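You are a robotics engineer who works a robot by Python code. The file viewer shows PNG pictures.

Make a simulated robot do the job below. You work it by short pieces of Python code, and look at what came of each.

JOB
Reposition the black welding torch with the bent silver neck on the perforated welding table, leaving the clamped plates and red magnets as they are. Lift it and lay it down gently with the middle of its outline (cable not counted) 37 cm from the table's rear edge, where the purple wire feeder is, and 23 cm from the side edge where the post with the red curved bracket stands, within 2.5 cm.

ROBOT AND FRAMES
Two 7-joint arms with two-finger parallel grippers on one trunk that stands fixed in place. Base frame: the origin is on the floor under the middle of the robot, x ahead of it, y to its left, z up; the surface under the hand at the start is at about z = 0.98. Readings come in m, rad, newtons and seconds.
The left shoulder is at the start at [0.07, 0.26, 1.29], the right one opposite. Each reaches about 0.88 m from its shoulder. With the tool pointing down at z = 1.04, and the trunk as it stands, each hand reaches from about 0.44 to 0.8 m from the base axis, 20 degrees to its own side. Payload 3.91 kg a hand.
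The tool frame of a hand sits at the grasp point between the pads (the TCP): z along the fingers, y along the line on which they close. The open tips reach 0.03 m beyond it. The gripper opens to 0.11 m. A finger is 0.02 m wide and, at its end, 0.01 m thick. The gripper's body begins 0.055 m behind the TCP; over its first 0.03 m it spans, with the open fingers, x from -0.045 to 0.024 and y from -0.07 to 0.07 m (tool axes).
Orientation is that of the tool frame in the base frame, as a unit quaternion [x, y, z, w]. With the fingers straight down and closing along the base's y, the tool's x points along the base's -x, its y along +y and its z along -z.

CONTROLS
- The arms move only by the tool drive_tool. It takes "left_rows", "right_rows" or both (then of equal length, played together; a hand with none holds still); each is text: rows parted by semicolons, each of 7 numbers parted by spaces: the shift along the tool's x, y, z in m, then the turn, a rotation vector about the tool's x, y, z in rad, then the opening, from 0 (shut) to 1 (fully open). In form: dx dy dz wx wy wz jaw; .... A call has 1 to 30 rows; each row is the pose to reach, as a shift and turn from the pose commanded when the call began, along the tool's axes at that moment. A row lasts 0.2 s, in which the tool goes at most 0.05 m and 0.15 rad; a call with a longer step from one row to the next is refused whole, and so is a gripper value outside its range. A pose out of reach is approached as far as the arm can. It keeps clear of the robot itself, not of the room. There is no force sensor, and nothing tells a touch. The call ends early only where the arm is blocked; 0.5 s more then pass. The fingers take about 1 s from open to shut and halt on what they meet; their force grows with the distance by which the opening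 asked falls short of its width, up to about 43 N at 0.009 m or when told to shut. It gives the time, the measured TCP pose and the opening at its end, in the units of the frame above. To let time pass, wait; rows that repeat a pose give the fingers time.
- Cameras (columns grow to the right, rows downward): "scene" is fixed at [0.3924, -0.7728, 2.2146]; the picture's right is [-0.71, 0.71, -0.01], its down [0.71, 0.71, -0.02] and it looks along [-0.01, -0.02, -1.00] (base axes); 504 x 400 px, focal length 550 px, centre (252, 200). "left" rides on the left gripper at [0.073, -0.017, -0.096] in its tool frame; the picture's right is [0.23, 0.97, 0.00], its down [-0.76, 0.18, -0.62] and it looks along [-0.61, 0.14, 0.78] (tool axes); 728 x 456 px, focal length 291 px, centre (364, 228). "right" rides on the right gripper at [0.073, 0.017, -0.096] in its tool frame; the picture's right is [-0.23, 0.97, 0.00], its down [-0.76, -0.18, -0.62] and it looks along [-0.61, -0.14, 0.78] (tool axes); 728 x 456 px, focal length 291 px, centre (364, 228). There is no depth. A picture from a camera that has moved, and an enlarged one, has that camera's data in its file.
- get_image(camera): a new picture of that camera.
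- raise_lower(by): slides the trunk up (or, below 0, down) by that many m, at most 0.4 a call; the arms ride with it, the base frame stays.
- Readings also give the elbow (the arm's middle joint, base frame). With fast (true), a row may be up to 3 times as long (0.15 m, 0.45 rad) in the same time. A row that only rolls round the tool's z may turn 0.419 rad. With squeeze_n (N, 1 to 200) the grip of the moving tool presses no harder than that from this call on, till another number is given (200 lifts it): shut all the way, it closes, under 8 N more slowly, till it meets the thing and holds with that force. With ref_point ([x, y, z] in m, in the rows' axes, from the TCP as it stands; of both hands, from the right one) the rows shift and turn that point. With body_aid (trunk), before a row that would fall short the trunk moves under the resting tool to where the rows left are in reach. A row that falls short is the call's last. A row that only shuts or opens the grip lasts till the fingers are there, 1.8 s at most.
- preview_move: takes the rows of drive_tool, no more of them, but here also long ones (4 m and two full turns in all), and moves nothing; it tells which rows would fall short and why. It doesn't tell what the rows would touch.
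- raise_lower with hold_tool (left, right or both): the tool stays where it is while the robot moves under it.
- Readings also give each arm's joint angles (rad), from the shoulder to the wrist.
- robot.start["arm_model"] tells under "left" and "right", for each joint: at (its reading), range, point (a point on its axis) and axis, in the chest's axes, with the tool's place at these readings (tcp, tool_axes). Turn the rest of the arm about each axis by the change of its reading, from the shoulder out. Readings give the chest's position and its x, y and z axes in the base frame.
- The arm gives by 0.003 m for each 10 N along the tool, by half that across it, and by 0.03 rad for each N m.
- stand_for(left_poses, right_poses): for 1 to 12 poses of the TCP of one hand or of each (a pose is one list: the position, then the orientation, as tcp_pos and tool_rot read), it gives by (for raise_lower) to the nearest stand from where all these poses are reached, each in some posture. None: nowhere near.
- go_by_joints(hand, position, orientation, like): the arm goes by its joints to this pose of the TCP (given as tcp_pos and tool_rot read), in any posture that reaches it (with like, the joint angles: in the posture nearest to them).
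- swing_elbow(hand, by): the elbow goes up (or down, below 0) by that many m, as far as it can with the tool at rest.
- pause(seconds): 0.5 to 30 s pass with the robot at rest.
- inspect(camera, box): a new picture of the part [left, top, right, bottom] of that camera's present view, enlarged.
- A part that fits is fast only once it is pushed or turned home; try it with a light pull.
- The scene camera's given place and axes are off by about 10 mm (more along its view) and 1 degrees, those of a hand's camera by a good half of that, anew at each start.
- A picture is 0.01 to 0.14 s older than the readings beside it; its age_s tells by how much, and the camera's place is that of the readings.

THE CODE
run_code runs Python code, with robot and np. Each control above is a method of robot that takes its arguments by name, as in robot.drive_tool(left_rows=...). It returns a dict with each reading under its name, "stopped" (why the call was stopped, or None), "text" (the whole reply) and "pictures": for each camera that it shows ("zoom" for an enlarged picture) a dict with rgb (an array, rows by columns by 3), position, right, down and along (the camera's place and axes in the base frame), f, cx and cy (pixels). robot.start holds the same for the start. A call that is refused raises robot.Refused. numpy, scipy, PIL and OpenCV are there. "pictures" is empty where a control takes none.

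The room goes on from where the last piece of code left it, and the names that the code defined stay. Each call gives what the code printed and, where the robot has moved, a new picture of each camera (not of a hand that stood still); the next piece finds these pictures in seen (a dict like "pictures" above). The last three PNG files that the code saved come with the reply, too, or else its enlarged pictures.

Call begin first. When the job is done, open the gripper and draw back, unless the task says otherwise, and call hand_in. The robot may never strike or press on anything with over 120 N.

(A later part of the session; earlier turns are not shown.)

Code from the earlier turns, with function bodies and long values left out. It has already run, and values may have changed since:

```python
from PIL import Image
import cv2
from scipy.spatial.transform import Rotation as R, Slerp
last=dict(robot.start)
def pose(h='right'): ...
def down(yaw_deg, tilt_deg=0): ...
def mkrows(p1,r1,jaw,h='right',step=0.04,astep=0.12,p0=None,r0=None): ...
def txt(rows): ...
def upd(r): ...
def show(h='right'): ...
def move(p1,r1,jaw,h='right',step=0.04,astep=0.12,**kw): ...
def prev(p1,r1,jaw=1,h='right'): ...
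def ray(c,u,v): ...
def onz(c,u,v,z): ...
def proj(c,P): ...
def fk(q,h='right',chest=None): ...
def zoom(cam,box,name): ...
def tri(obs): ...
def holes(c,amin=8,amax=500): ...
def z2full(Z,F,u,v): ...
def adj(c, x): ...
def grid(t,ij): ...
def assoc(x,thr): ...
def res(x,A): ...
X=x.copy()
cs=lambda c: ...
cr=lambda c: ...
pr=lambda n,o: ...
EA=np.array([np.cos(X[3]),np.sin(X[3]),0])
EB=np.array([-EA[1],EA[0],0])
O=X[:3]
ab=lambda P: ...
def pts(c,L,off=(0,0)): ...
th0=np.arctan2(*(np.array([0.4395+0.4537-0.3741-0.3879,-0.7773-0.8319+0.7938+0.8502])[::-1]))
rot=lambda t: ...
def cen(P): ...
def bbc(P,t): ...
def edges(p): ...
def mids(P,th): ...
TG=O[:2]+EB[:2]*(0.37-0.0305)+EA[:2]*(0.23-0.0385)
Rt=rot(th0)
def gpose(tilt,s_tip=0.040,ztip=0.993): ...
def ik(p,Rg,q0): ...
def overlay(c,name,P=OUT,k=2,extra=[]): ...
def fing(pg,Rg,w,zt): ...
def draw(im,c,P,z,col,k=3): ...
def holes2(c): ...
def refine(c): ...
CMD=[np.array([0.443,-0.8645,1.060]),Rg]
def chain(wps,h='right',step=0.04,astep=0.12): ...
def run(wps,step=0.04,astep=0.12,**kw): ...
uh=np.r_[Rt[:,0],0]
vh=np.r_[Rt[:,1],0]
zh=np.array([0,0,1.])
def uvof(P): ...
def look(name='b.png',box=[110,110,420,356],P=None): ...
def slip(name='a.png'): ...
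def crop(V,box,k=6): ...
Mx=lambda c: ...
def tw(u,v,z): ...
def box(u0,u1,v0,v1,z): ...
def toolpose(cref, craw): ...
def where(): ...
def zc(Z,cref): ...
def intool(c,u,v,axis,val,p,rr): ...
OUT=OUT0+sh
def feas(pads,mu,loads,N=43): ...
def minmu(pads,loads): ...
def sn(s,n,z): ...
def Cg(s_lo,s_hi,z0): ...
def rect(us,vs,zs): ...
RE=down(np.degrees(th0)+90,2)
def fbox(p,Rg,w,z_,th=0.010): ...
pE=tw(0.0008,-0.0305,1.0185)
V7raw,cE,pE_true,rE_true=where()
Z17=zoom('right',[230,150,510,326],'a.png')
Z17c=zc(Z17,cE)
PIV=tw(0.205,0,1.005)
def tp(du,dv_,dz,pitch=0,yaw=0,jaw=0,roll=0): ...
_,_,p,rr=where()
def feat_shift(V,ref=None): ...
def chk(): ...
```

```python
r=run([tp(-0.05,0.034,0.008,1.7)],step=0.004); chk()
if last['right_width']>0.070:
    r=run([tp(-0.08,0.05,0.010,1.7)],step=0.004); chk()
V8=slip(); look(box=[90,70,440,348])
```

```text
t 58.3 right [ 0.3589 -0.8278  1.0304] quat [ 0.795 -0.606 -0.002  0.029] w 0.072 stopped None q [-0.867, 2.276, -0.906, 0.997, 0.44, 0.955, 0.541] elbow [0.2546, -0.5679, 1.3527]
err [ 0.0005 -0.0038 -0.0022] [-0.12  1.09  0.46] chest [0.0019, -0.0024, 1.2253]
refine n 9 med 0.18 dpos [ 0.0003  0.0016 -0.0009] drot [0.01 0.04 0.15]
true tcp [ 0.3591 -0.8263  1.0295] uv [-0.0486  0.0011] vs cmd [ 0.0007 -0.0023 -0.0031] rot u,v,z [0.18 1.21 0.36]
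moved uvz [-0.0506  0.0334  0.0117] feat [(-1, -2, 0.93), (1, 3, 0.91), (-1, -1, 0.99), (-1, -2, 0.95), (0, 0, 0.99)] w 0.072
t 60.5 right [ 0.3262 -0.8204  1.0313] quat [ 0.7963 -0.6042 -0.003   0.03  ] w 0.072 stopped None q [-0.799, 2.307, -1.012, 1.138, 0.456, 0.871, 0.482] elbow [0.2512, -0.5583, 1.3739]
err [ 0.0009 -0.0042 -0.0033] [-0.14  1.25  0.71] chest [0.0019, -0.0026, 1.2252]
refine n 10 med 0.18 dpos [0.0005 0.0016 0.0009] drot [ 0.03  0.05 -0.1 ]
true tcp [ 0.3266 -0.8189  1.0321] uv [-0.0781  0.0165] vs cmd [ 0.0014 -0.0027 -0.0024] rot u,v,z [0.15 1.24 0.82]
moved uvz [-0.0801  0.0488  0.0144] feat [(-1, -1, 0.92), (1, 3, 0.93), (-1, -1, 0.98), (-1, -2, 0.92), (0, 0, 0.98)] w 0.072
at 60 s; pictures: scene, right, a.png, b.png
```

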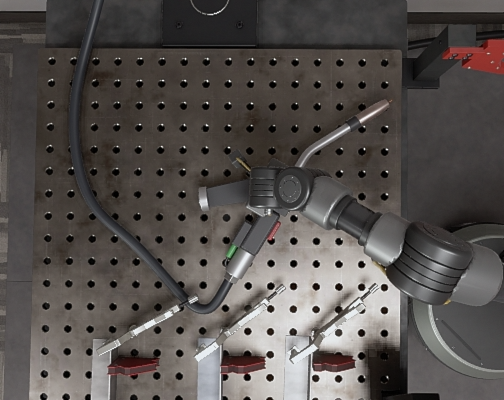

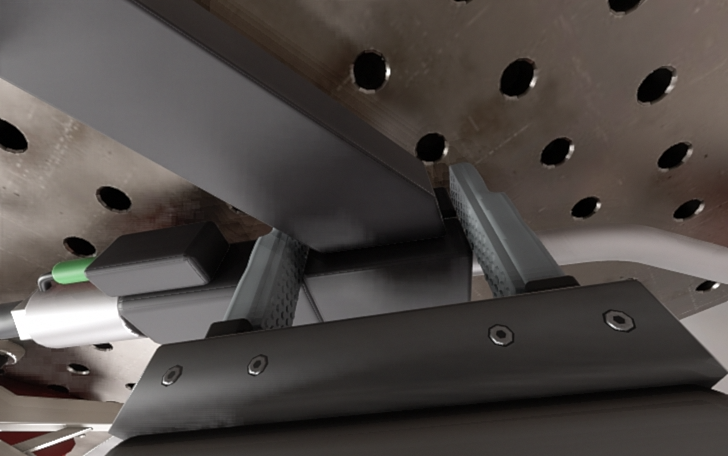

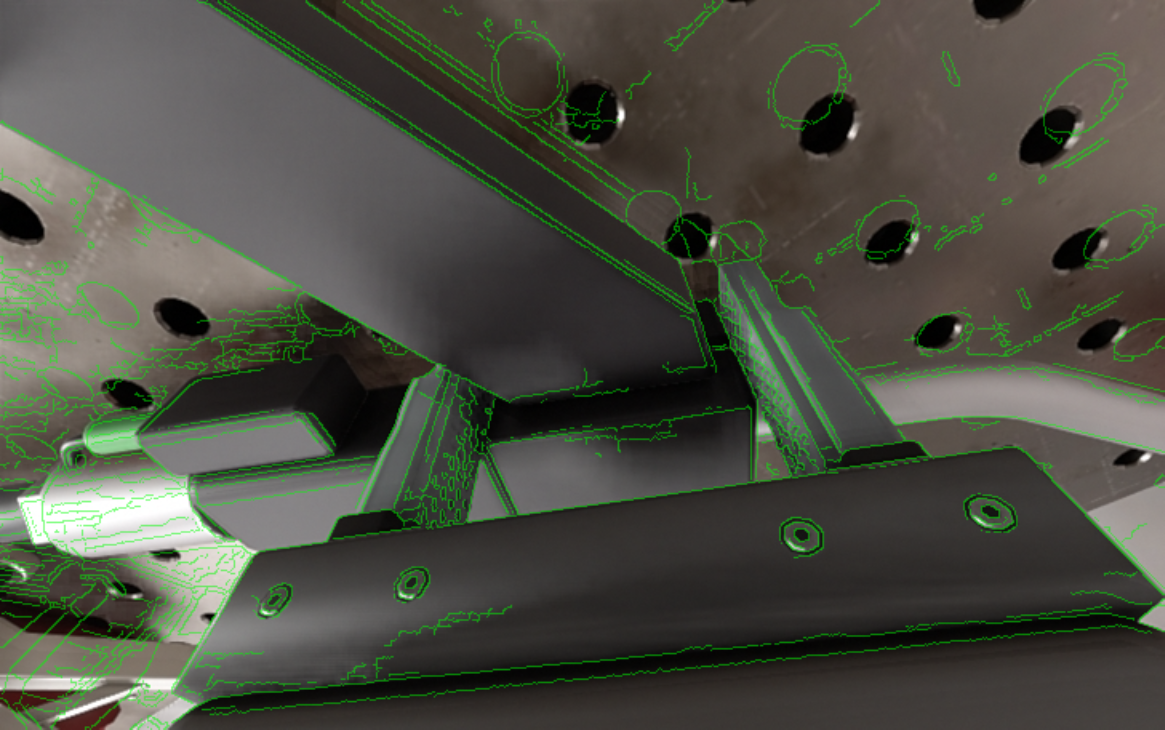

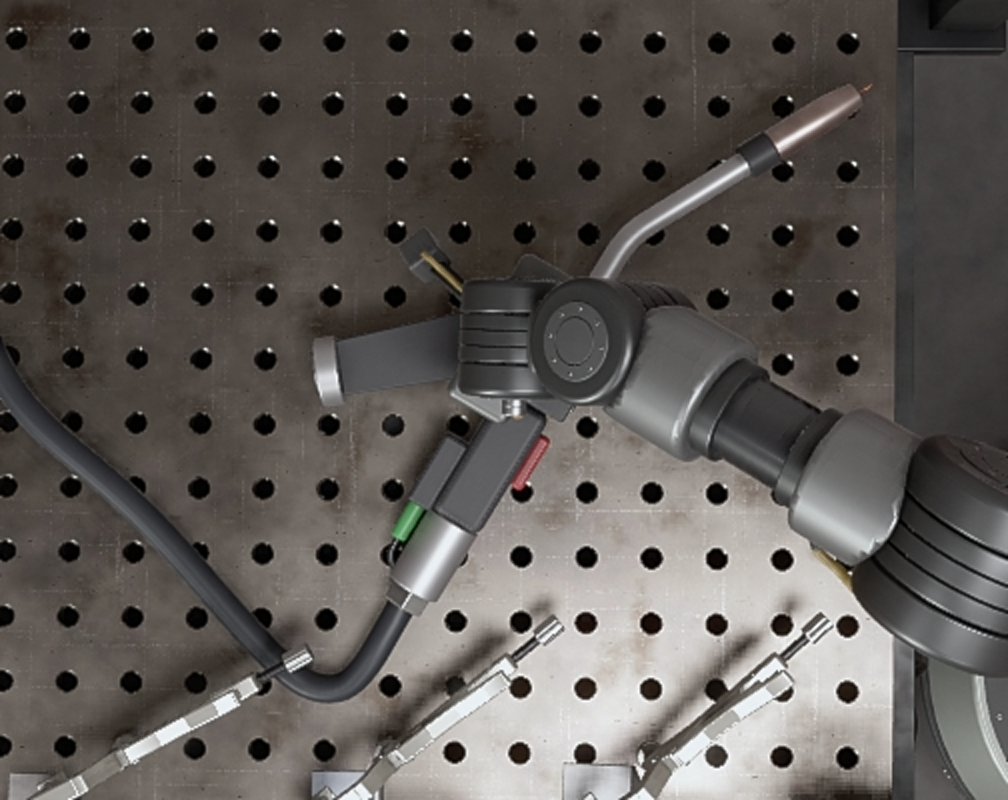

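```python
r=run([tp(-0.118,0.054,0.012,0.8)],step=0.004); chk()
V8=slip(); look(box=[90,50,468,350])
```

```text
t 62.9 right [ 0.2892 -0.8258  1.0303] quat [ 0.8011 -0.5981  0.001   0.025 ] w 0.0717 stopped None q [-0.735, 2.288, -1.108, 1.204, 0.476, 0.822, 0.403] elbow [0.2318, -0.5603, 1.3818]
err [ 0.002  -0.0037 -0.003 ] [-0.2   1.43  1.62] chest [0.0019, -0.0024, 1.2253]
refine n 9 med 0.33 dpos [-0.      0.0018 -0.0004] drot [-0.01 -0.12  0.12]
true tcp [ 0.2894 -0.8239  1.0299] uv [-0.1153  0.0212] vs cmd [ 0.0022 -0.0018 -0.0034] rot u,v,z [0.17 1.4  1.45]
moved uvz [-0.1173  0.0536  0.0122] feat [(-1, -2, 0.89), (1, 3, 0.9), (-1, -1, 0.98), (-1, -3, 0.92), (0, 0, 0.98)] w 0.0717
at 63 s; pictures: scene, right, a.png, b.png
```

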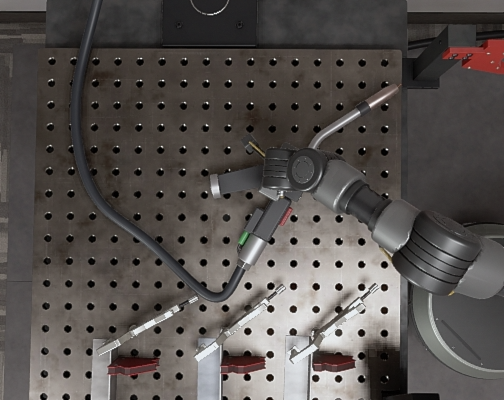

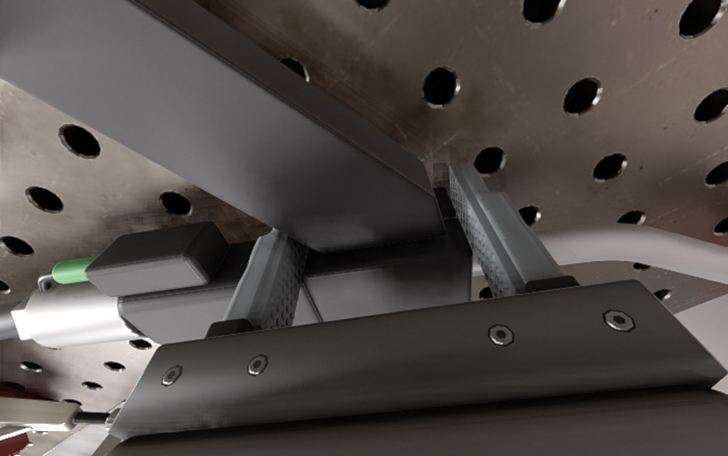

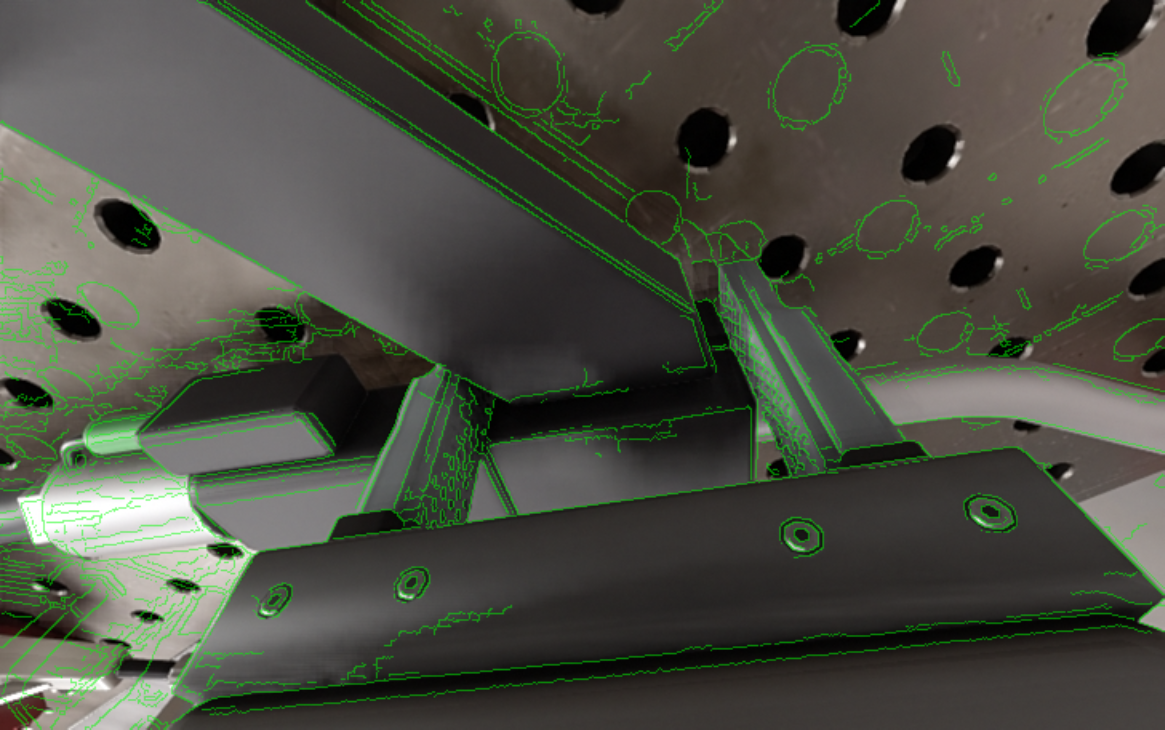

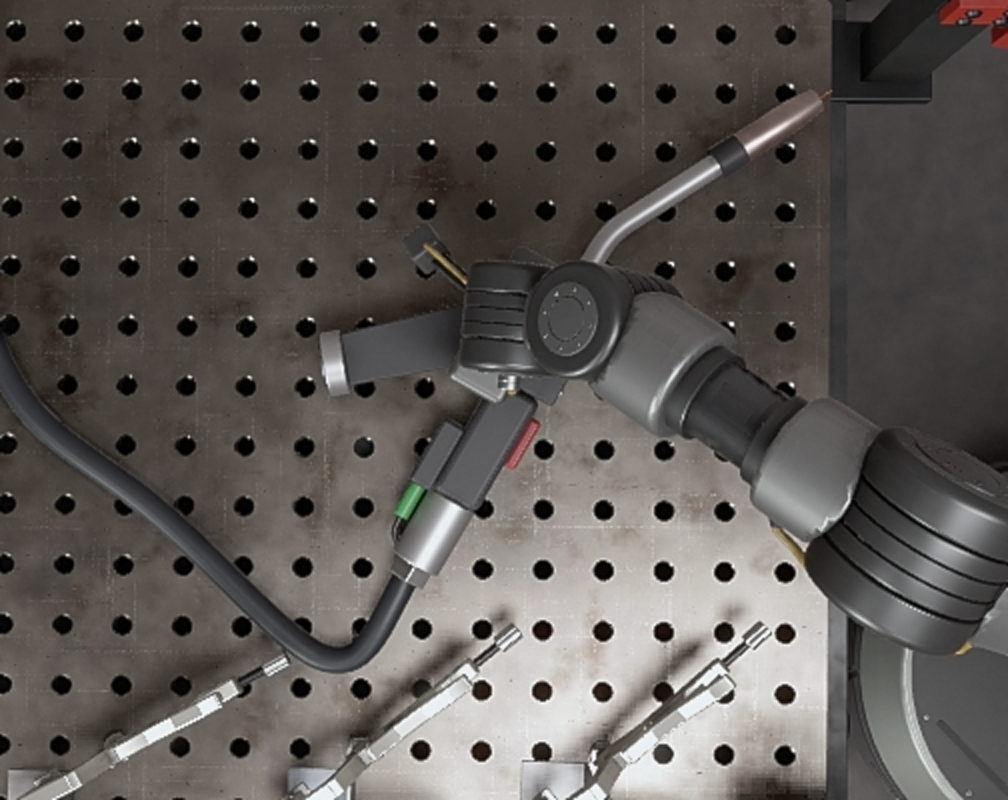

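```python
r=run([tp(-0.118,0.054,0.032,0.3)],step=0.004); chk()
fs=feat_shift(robot.get_image(camera='right')['pictures']['right'])
if last['right_width']>0.070 and abs(fs[4][1])<=2 and abs(fs[3][1])<=5:
    r=run([tp(-0.118,0.054,0.060,0.0)],step=0.004); chk()
V8=slip(); look(box=[90,50,468,350])
```

```text
t 64.4 right [ 0.2883 -0.8253  1.0483] quat [ 0.8011 -0.5981  0.      0.022 ] w 0.0717 stopped None q [-0.691, 2.304, -1.134, 1.203, 0.48, 0.859, 0.4] elbow [0.2304, -0.5629, 1.3923]
err [ 0.0012 -0.0031 -0.0033] [0.01 1.79 1.62] chest [0.002, -0.0024, 1.2252]
refine n 13 med 0.21 dpos [0.0004 0.0029 0.0002] drot [-0.07  0.02 -0.12]
true tcp [ 0.2886 -0.8223  1.0486] uv [-0.1157  0.023 ] vs cmd [ 0.0015 -0.0001 -0.003 ] rot u,v,z [0.53 1.66 1.73]
moved uvz [-0.1177  0.0553  0.0309] feat [(-1, -1, 0.95), (1, 3, 0.9), (-1, -1, 0.98), (-1, -2, 0.91), (0, 0, 0.98)] w 0.0717
t 66.2 right [ 0.2876 -0.8253  1.0744] quat [ 0.8029 -0.595  -0.015   0.033 ] w 0.0717 stopped None q [-0.665, 2.339, -1.159, 1.187, 0.473, 0.929, 0.401] elbow [0.2301, -0.5498, 1.4039]
err [ 0.0006 -0.0031 -0.0041] [-0.03  4.22  2.  ] chest [0.0016, -0.003, 1.2252]
refine n 16 med 0.33 dpos [-0.0006  0.0012 -0.0001] drot [ 0.03  0.1  -0.03]
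true tcp [ 0.2868 -0.8242  1.0743] uv [-0.1179  0.0217] vs cmd [-0.0002 -0.002  -0.0042] rot u,v,z [1.04 4.15 2.08]
moved uvz [-0.1199  0.054   0.0566] feat [(-1, 1, 0.96), (1, 4, 0.9), (-1, -1, 0.98), (-1, -2, 0.91), (0, 0, 0.98)] w 0.0717
at 66 s; pictures: scene, right, a.png, b.png
```

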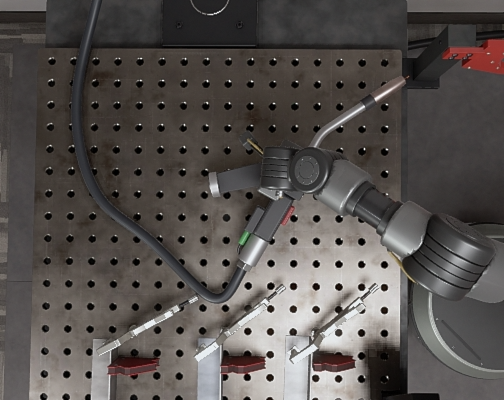

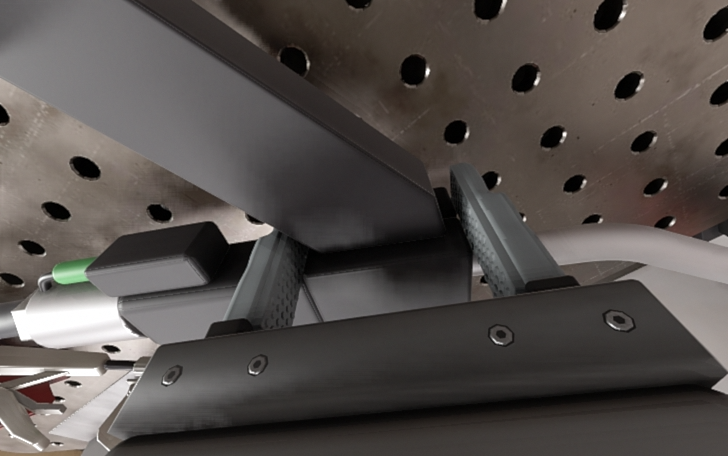

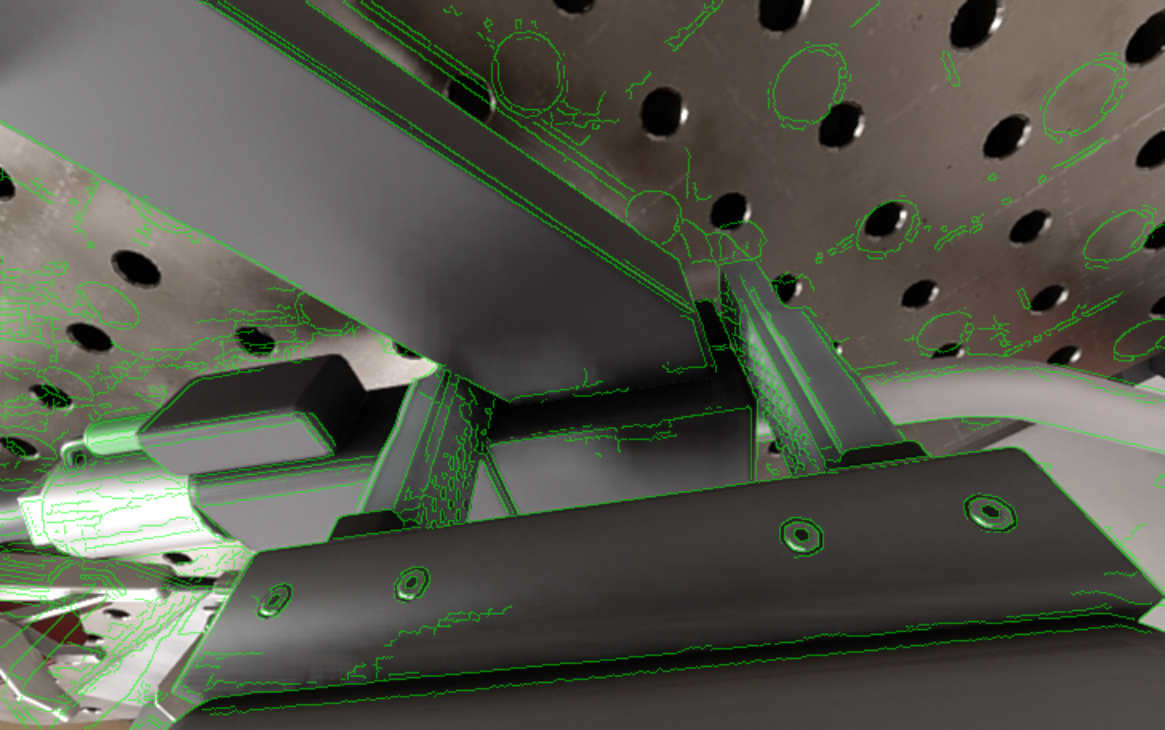

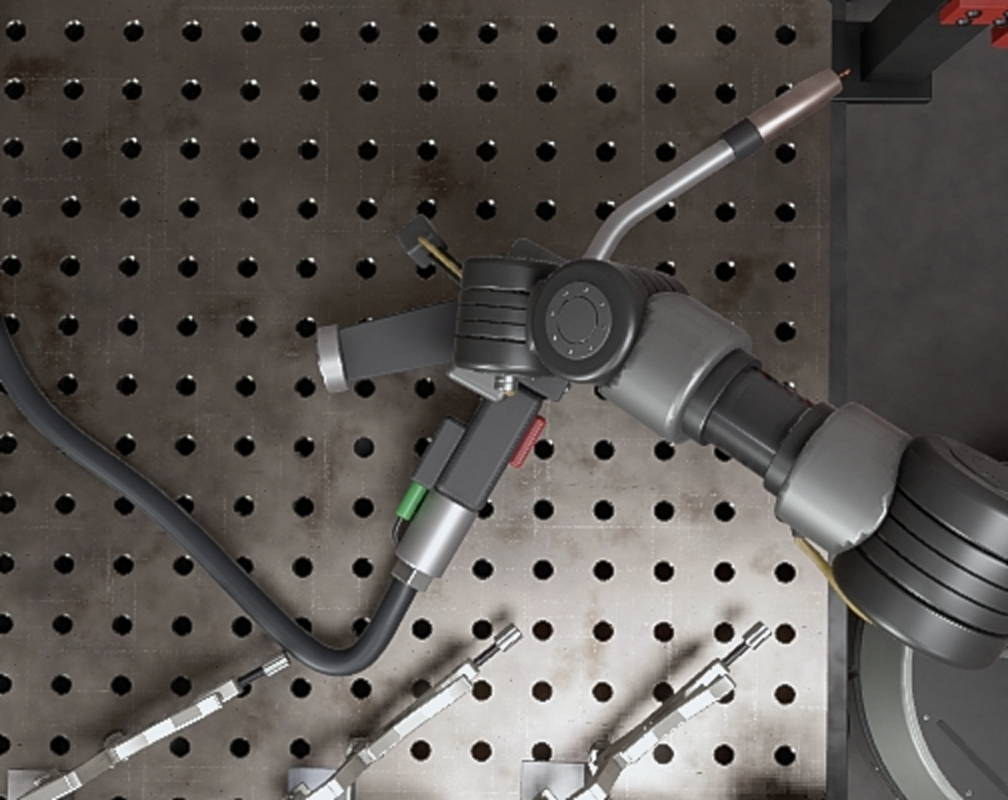

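```python
r=run([tp(-0.118,0.054,0.012,0.5)],step=0.005); p,rr=chk()
ZC=cs(robot.inspect(camera='scene',box=[150,240,302,360])['pictures']['zoom']); Image.fromarray(ZC['rgb']).resize((1008,800),Image.LANCZOS).save('a.png')
def torch_now(p,rr,P=None):
    dR=rr*rE_true.inv(); P3=np.c_[OUT,np.full(len(OUT),1.005)] if P is None else P
    return p+dR.apply(P3-pE_true), np.degrees(dR.as_rotvec())
P3,w=torch_now(p,rr); print(w, {k:(edges(v)*100).round(1).tolist() for k,v in mids(P3[:,:2],th0+np.radians(w[2])).items()})
Z=look('b.png',box=[90,50,468,350],P=P3[:,:2])
```

```text
t 68.6 right [ 0.2888 -0.8264  1.0299] quat [ 0.8019 -0.597   0.002   0.023 ] w 0.0717 stopped None q [-0.721, 2.285, -1.098, 1.208, 0.452, 0.822, 0.384] elbow [0.2301, -0.5653, 1.3802]
err [ 0.0017 -0.0042 -0.0024] [-0.17  1.49  1.78] chest [0.0018, -0.0025, 1.2253]
refine n 10 med 0.35 dpos [0.0008 0.002  0.0001] drot [-0.01 -0.13  0.07]
true tcp [ 0.2899 -0.8243  1.0299] uv [-0.115   0.0207] vs cmd [ 0.0028 -0.0022 -0.0023] rot u,v,z [0.21 1.41 1.65]
moved uvz [-0.117   0.053   0.0122] feat [(-1, -2, 0.9), (1, 3, 0.87), (-1, -1, 0.98), (-1, -2, 0.92), (0, 0, 0.98)] w 0.0717
[-0.64546435  1.75953859  1.55014977] {'obb': [25.1, 25.3], 'table': [29.0, 22.2], 'base': [24.5, 23.3], 'minrect': [23.5, 25.4], 'hull': [29.0, 25.8], 'area': [30.9, 27.0]}
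at 69 s; pictures: scene, right, a.png, b.png
```

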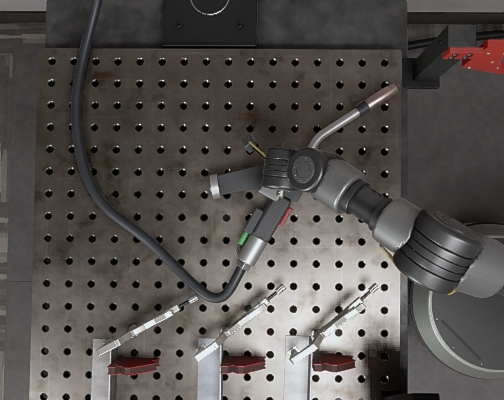

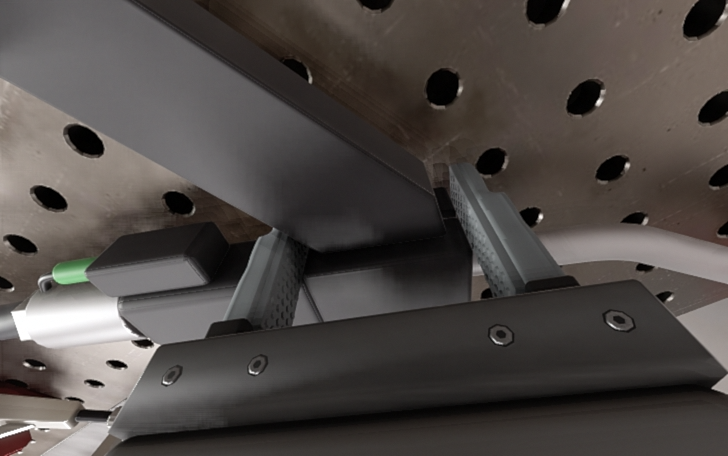

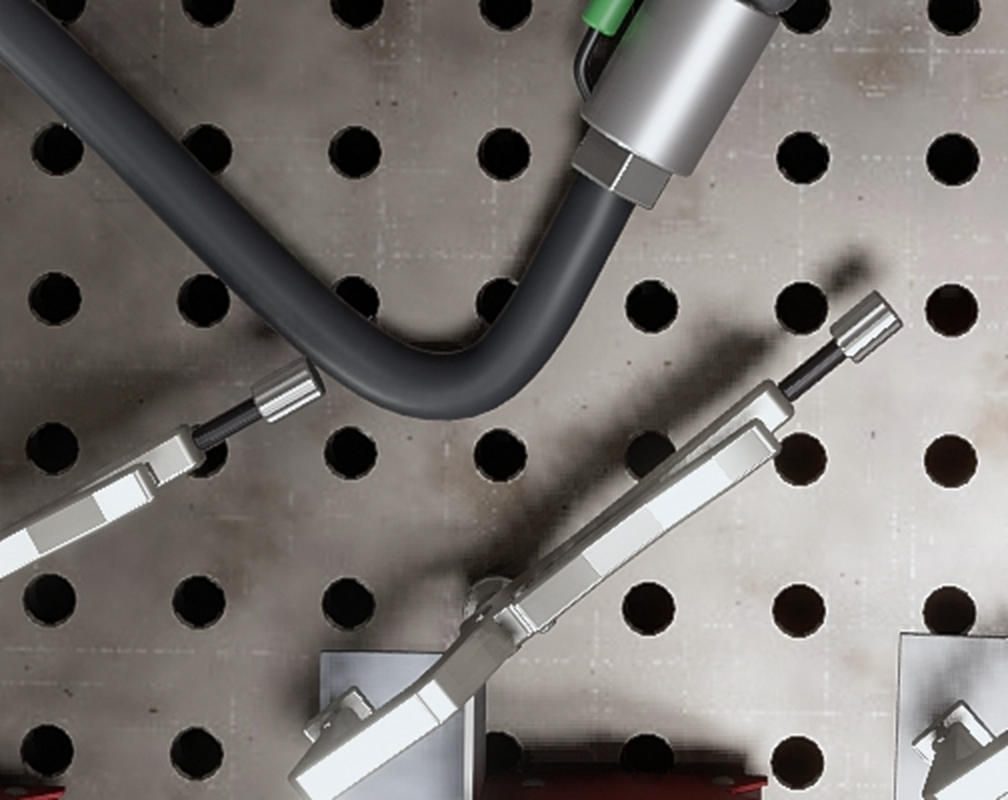

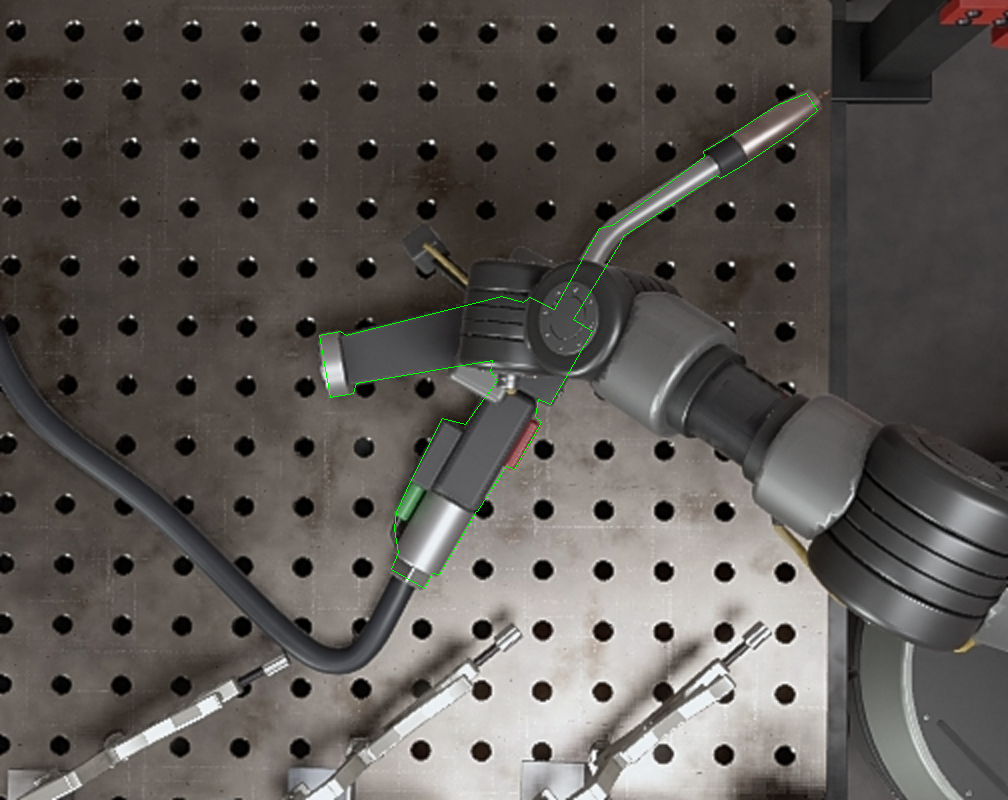

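```python
cab=np.array([onz(ZC,u/2,v/2,1.0)[:2] for u,v in [(607,185),(570,260),(535,325),(515,350),(495,368),(472,380),(450,385),(405,378),(350,342),(280,280)]])
post2=onz(ZC,497/2,603/2,0.98)[:2]; print('post2',edges(post2),'plate',edges(onz(ZC,321/2,652/2,0.985)[:2]),edges(onz(ZC,486/2,654/2,0.985)[:2]))
Pn=P3[:,:2]; yaw_now=w[2]; ref0=bbc(Pn,X[3])
def frome(rear,side): return O[:2]+EB[:2]*(rear-0.0305)+EA[:2]*(side-0.0385)
def cand(yaw,rear,side):
    Q=rot(np.radians(yaw-yaw_now)); P=(Pn-ref0)@Q.T; c=(cab-ref0)@Q.T; t=frome(rear,side)-bbc(P,X[3]); P=P+t; c=c+t
    cc=np.concatenate([np.linspace(c[i],c[i+1],10) for i in range(len(c)-1)])
    m=mids(P,th0+np.radians(yaw)); m['carried']=(Q@rot(np.radians(yaw_now))@(bbc(OUT,X[3])-OUT[0]))+P[0]
    print(yaw,rear,side,'post gap %.1f'%(100*(np.linalg.norm(cc-post2,axis=1).min()-0.011-0.007)),'apex rear %.3f'%(max(edges(x)[0] for x in cc)+0.011),'tip',edges(P[1]).round(3),{k:round(100*np.linalg.norm(v-TG),1) for k,v in m.items()})
    return P,c
for yaw in (0,-2,-4,-6):
    for rear,side in [(0.37,0.23),(0.37,0.22),(0.365,0.22),(0.365,0.215),(0.36,0.218)]: cand(yaw,rear,side)
```

```text
post2 [0.62827796 0.38863911] plate [0.64419471 0.44649529] [0.64408722 0.39175246]
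0 0.37 0.23 post gap -0.2 apex rear 0.639 tip [0.185 0.025] {'obb': np.float64(5.2), 'table': np.float64(0.0), 'base': np.float64(5.2), 'minrect': np.float64(6.6), 'hull': np.float64(3.9), 'area': np.float64(5.4), 'carried': np.float64(0.0)}
0 0.37 0.22 post gap -0.8 apex rear 0.639 tip [0.185 0.015] {'obb': np.float64(4.7), 'table': np.float64(1.0), 'base': np.float64(5.0), 'minrect': np.float64(6.1), 'hull': np.float64(2.9), 'area': np.float64(4.4), 'carried': np.float64(1.0)}
0 0.365 0.22 post gap -0.4 apex rear 0.634 tip [0.18  0.015] {'obb': np.float64(5.1), 'table': np.float64(1.1), 'base': np.float64(5.5), 'minrect': np.float64(6.6), 'hull': np.float64(3.0), 'area': np.float64(4.3), 'carried': np.float64(1.1)}
0 0.365 0.215 post gap -0.7 apex rear 0.634 tip [0.18 0.01] {'obb': np.float64(4.9), 'table': np.float64(1.6), 'base': np.float64(5.4), 'minrect': np.float64(6.4), 'hull': np.float64(2.5), 'area': np.float64(3.8), 'carried': np.float64(1.6)}
0 0.36 0.218 post gap -0.1 apex rear 0.629 tip [0.175 0.013] {'obb': np.float64(5.5), 'table': np.float64(1.6), 'base': np.float64(6.0), 'minrect': np.float64(7.0), 'hull': np.float64(2.9), 'area': np.float64(4.0), 'carried': np.float64(1.6)}
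-2 0.37 0.23 post gap 1.2 apex rear 0.630 tip [0.191 0.022] {'obb': np.float64(5.5), 'table': np.float64(0.0), 'base': np.float64(6.0), 'minrect': np.float64(6.9), 'hull': np.float64(4.2), 'area': np.float64(5.7), 'carried': np.float64(0.4)}
-2 0.37 0.22 post gap 0.5 apex rear 0.630 tip [0.191 0.012] {'obb': np.float64(5.0), 'table': np.float64(1.0), 'base': np.float64(5.7), 'minrect': np.float64(6.4), 'hull': np.float64(3.2), 'area': np.float64(4.7), 'carried': np.float64(0.7)}
-2 0.365 0.22 post gap 0.9 apex rear 0.625 tip [0.186 0.012] {'obb': np.float64(5.4), 'table': np.float64(1.1), 'base': np.float64(6.2), 'minrect': np.float64(6.9), 'hull': np.float64(3.3), 'area': np.float64(4.6), 'carried': np.float64(0.9)}
-2 0.365 0.215 post gap 0.6 apex rear 0.625 tip [0.186 0.007] {'obb': np.float64(5.2), 'table': np.float64(1.6), 'base': np.float64(6.1), 'minrect': np.float64(6.7), 'hull': np.float64(2.9), 'area': np.float64(4.1), 'carried': np.float64(1.3)}
-2 0.36 0.218 post gap 1.2 apex rear 0.620 tip [0.181 0.01 ] {'obb': np.float64(5.8), 'table': np.float64(1.6), 'base': np.float64(6.6), 'minrect': np.float64(7.3), 'hull': np.float64(3.3), 'area': np.float64(4.3), 'carried': np.float64(1.4)}
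-4 0.37 0.23 post gap 2.6 apex rear 0.622 tip [0.197 0.02 ] {'obb': np.float64(5.8), 'table': np.float64(0.0), 'base': np.float64(6.8), 'minrect': np.float64(7.1), 'hull': np.float64(4.6), 'area': np.float64(6.0), 'carried': np.float64(0.7)}
-4 0.37 0.22 post gap 1.9 apex rear 0.622 tip [0.197 0.01 ] {'obb': np.float64(5.3), 'table': np.float64(1.0), 'base': np.float64(6.4), 'minrect': np.float64(6.7), 'hull': np.float64(3.6), 'area': np.float64(5.0), 'carried': np.float64(0.4)}
-4 0.365 0.22 post gap 2.2 apex rear 0.617 tip [0.192 0.01 ] {'obb': np.float64(5.7), 'table': np.float64(1.1), 'base': np.float64(6.9), 'minrect': np.float64(7.1), 'hull': np.float64(3.7), 'area': np.float64(4.9), 'carried': np.float64(0.8)}
-4 0.365 0.215 post gap 1.9 apex rear 0.617 tip [0.192 0.005] {'obb': np.float64(5.5), 'table': np.float64(1.6), 'base': np.float64(6.7), 'minrect': np.float64(7.0), 'hull': np.float64(3.3), 'area': np.float64(4.4), 'carried': np.float64(1.1)}
-4 0.36 0.218 post gap 2.5 apex rear 0.612 tip [0.187 0.008] {'obb': np.float64(6.1), 'table': np.float64(1.6), 'base': np.float64(7.3), 'minrect': np.float64(7.5), 'hull': np.float64(3.7), 'area': np.float64(4.7), 'carried': np.float64(1.4)}
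-6 0.37 0.23 post gap 3.9 apex rear 0.613 tip [0.204 0.017] {'obb': np.float64(6.1), 'table': np.float64(0.0), 'base': np.float64(7.3), 'minrect': np.float64(7.4), 'hull': np.float64(4.9), 'area': np.float64(6.3), 'carried': np.float64(1.1)}
-6 0.37 0.22 post gap 3.2 apex rear 0.613 tip [0.204 0.007] {'obb': np.float64(5.6), 'table': np.float64(1.0), 'base': np.float64(6.8), 'minrect': np.float64(6.9), 'hull': np.float64(4.0), 'area': np.float64(5.3), 'carried': np.float64(0.4)}
-6 0.365 0.22 post gap 3.6 apex rear 0.608 tip [0.199 0.007] {'obb': np.float64(6.0), 'table': np.float64(1.1), 'base': np.float64(7.3), 'minrect': np.float64(7.4), 'hull': np.float64(4.1), 'area': np.float64(5.3), 'carried': np.float64(0.9)}
-6 0.365 0.215 post gap 3.3 apex rear 0.608 tip [0.199 0.002] {'obb': np.float64(5.8), 'table': np.float64(1.6), 'base': np.float64(7.1), 'minrect': np.float64(7.2), 'hull': np.float64(3.7), 'area': np.float64(4.8), 'carried': np.float64(1.0)}
-6 0.36 0.218 post gap 3.8 apex rear 0.603 tip [0.194 0.005] {'obb': np.float64(6.4), 'table': np.float64(1.6), 'base': np.float64(7.7), 'minrect': np.float64(7.8), 'hull': np.float64(4.1), 'area': np.float64(5.1), 'carried': np.float64(1.4)}
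at 69 s; pictures: none, as the robot has not moved
```

```python
def goto(yaw,rear,side,dz=0,dpitch=0,droll=0,step=0.004,jaw=0):
    global p,rr
    P3,w=torch_now(p,rr); P=P3[:,:2]; dy=np.radians(yaw-w[2]); Q=rot(dy)
    P2=(P-p[:2])@Q.T+p[:2]; t=frome(rear,side)-bbc(P2,X[3])
    Rn=R.from_rotvec(zh*dy+vh*np.radians(dpitch)+uh*np.radians(droll))*CMD[1]
    run([(CMD[0]+np.r_[t,dz],Rn,jaw)],step=step,astep=0.01)
    return status()
def status():
    global p,rr
    p,rr=chk(); P3,w=torch_now(p,rr)
    print('rot u,v,z',(w@np.c_[uh,vh,zh]).round(2),{k:(edges(v)*100).round(1).tolist() for k,v in mids(P3[:,:2],th0+np.radians(w[2])).items()})
    return P3
P3=goto(-1,0.34,0.218,dz=-0.003)
ZC=cs(robot.inspect(camera='scene',box=[150,240,302,360])['pictures']['zoom']); Image.fromarray(ZC['rgb']).resize((1008,800),Image.LANCZOS).save('a.png')
```

```text
t 72.2 right [ 0.3171 -0.7926  1.0288] quat [ 0.7797 -0.6257  0.002   0.024 ] w 0.0717 stopped None q [-0.733, 2.372, -1.035, 1.326, 0.394, 0.77, 0.469] elbow [0.2487, -0.5436, 1.3983]
err [-0.0026 -0.0029 -0.0005] [-0.22  1.49  0.16] chest [0.0019, -0.0025, 1.2252]
refine n 9 med 0.5 dpos [-0.0006  0.002   0.0009] drot [ 0.01 -0.07  0.06]
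true tcp [ 0.3166 -0.7906  1.0297] uv [-0.0805  0.0465] vs cmd [-0.0031 -0.0008  0.0004] rot u,v,z [0.15 1.47 0.08]
moved uvz [-0.0825  0.0788  0.0119] feat [(-1, -1, 0.94), (1, 3, 0.93), (-1, -1, 0.99), (-1, -2, 0.94), (0, 0, 0.98)] w 0.0717
rot u,v,z [-0.25  1.94 -2.57] {'obb': [29.5, 24.6], 'table': [33.9, 21.1], 'base': [28.3, 23.8], 'minrect': [28.0, 24.6], 'hull': [33.4, 25.4], 'area': [35.2, 26.7]}
at 72 s; pictures: scene, right, a.png
```

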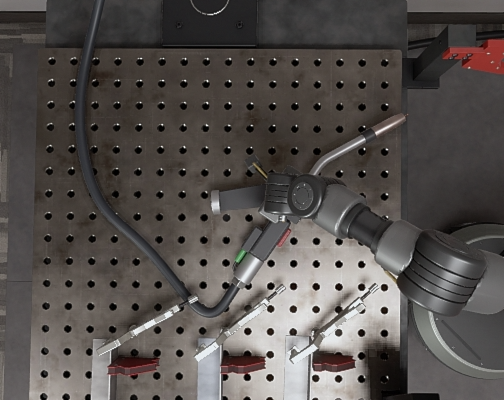

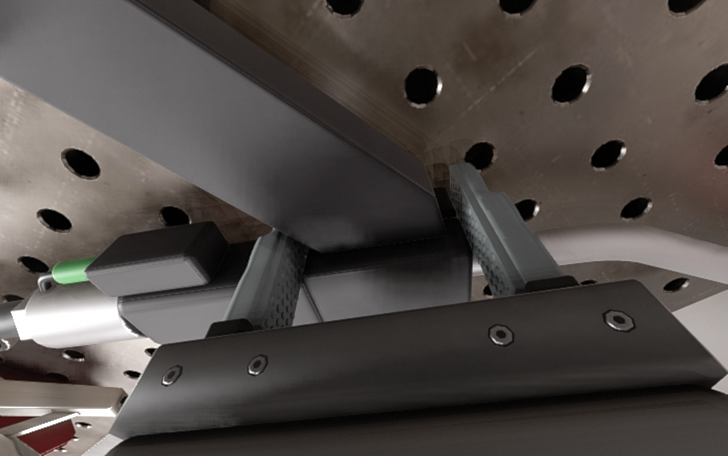

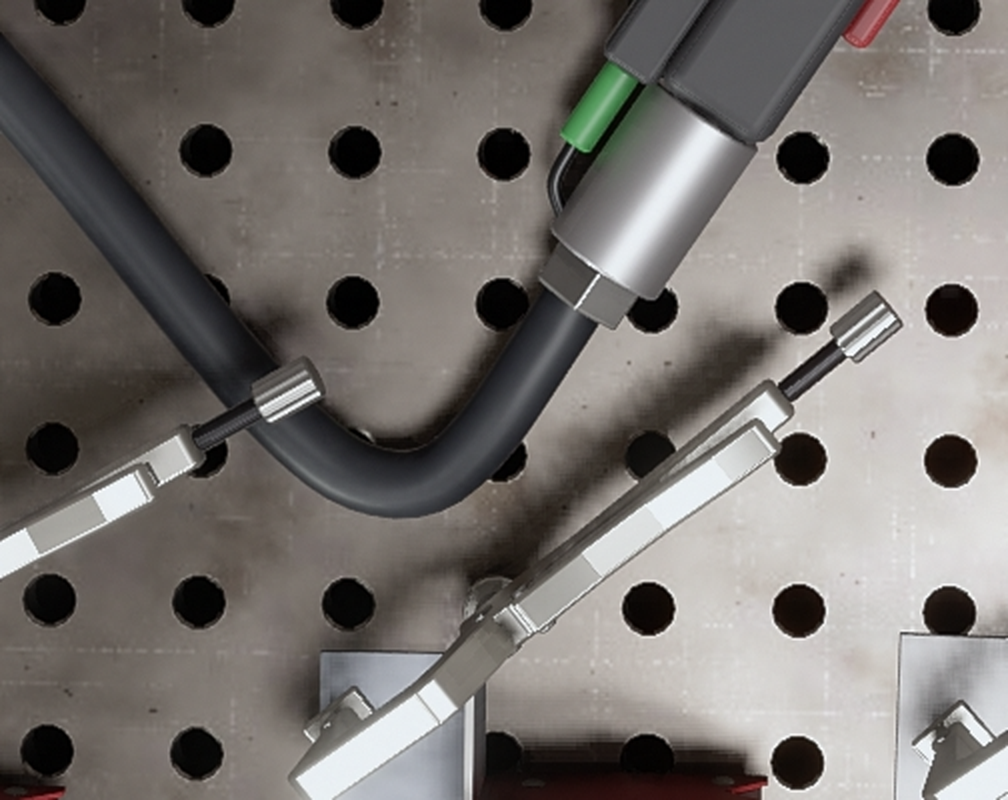

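```python
P3=goto(-1.2,0.369,0.215,dz=-0.004,dpitch=-0.9,step=0.003)
ZC=cs(robot.inspect(camera='scene',box=[150,240,302,360])['pictures']['zoom']); Image.fromarray(ZC['rgb']).resize((1008,800),Image.LANCZOS).save('a.png')
Z=look('b.png',box=[150,100,452,340],P=P3[:,:2])
```

```text
t 74.7 right [ 0.3421 -0.7709  1.0255] quat [ 0.7838 -0.6208  0.006   0.014 ] w 0.0717 stopped None q [-0.749, 2.409, -0.981, 1.372, 0.379, 0.74, 0.489] elbow [0.2627, -0.5317, 1.4011]
err [-0.0018 -0.0021  0.0002] [ 0.14  1.3  -0.46] chest [0.0021, -0.0025, 1.2253]
refine n 11 med 0.6 dpos [0.0018 0.003  0.0006] drot [0.17 0.16 0.07]
true tcp [ 0.3436 -0.7681  1.0259] uv [-0.0487  0.0612] vs cmd [-0.0003  0.0006  0.0006] rot u,v,z [ 0.35  1.43 -0.42]
moved uvz [-0.0507  0.0936  0.0082] feat [(-1, -1, 0.96), (1, 3, 0.94), (-1, -2, 0.99), (-1, -3, 0.94), (0, 0, 0.98)] w 0.0717
rot u,v,z [-0.02  1.   -1.7 ] {'obb': [33.0, 24.9], 'table': [37.3, 21.5], 'base': [31.9, 23.9], 'minrect': [31.4, 25.0], 'hull': [36.9, 25.7], 'area': [38.7, 27.0]}
at 75 s; pictures: scene, right, a.png, b.png
```

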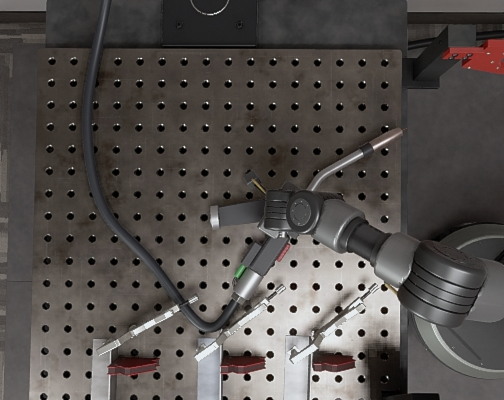

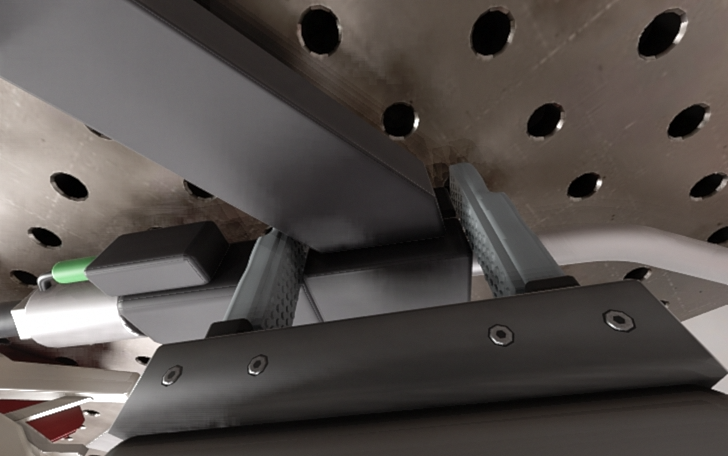

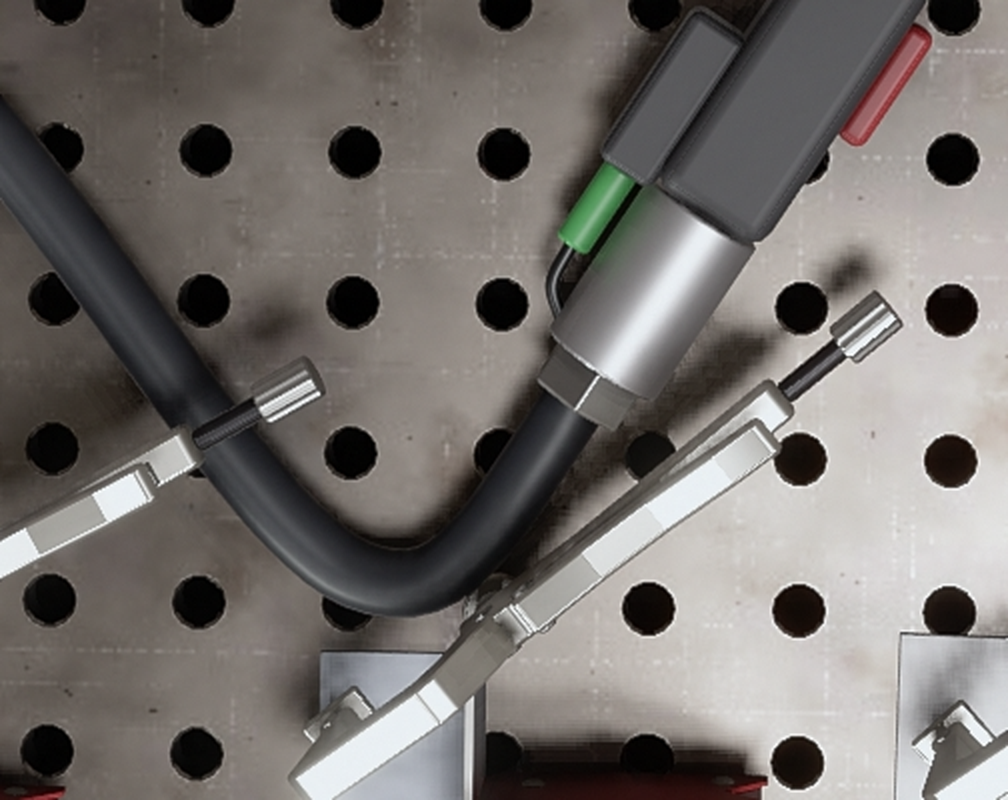

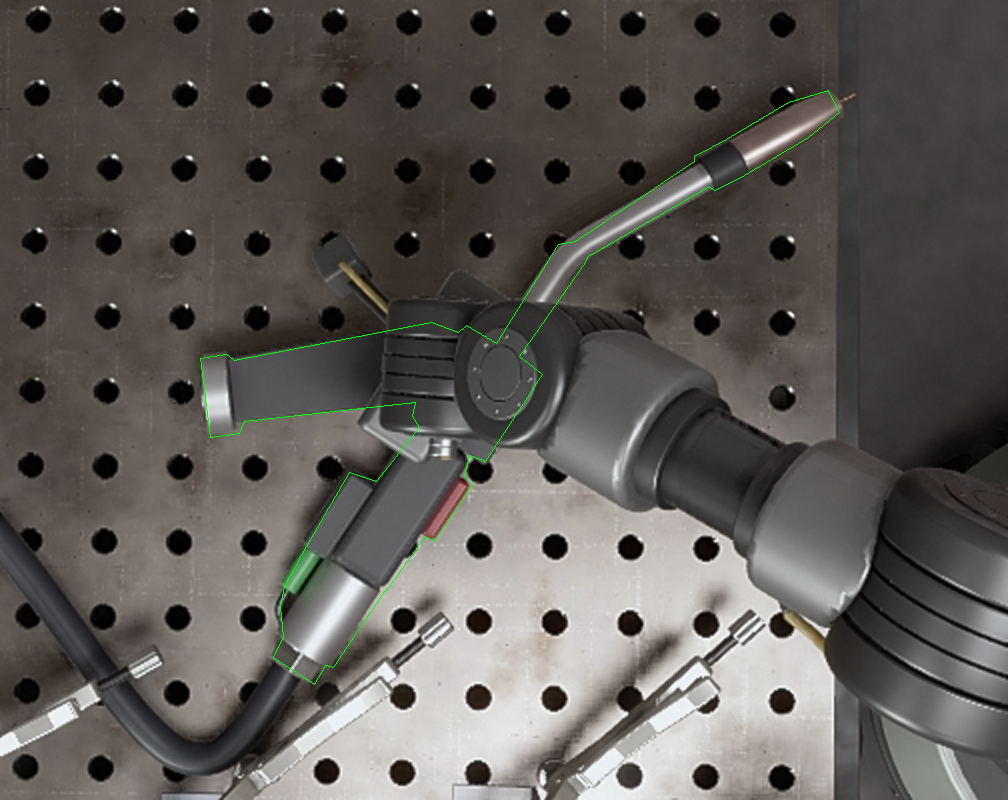

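```python
P3=goto(-1.5,0.370,0.229,dz=-0.002,dpitch=-0.7,step=0.002)
ZC=cs(robot.inspect(camera='scene',box=[150,240,302,360])['pictures']['zoom']); Image.fromarray(ZC['rgb']).resize((1008,800),Image.LANCZOS).save('a.png')
Z=look('b.png',box=[150,100,452,340],P=P3[:,:2])
```

```text
t 77.2 right [ 0.3503 -0.7812  1.0261] quat [ 0.7877 -0.6158  0.018   0.002 ] w 0.0717 stopped None q [-0.742, 2.37, -0.96, 1.311, 0.387, 0.761, 0.48] elbow [0.2568, -0.5425, 1.3971]
err [-0.0012 -0.0011  0.0028] [0.18 0.06 0.11] chest [0.0022, -0.0027, 1.2253]
refine n 9 med 0.26 dpos [ 0.0015  0.0029 -0.0003] drot [0.09 0.22 0.03]
true tcp [ 0.3513 -0.7785  1.0257] uv [-0.0439  0.0492] vs cmd [-0.0002  0.0016  0.0024] rot u,v,z [0.15 0.22 0.22]
moved uvz [-0.0459  0.0816  0.008 ] feat [(-1, 0, 0.93), (1, 3, 0.95), (-1, -2, 0.99), (-1, -3, 0.94), (0, 0, 0.98)] w 0.0717
rot u,v,z [-0.19 -0.92 -0.87] {'obb': [32.8, 26.3], 'table': [37.0, 23.0], 'base': [31.8, 25.0], 'minrect': [31.2, 26.4], 'hull': [36.7, 27.0], 'area': [38.5, 28.2]}
at 77 s; pictures: scene, right, a.png, b.png
```

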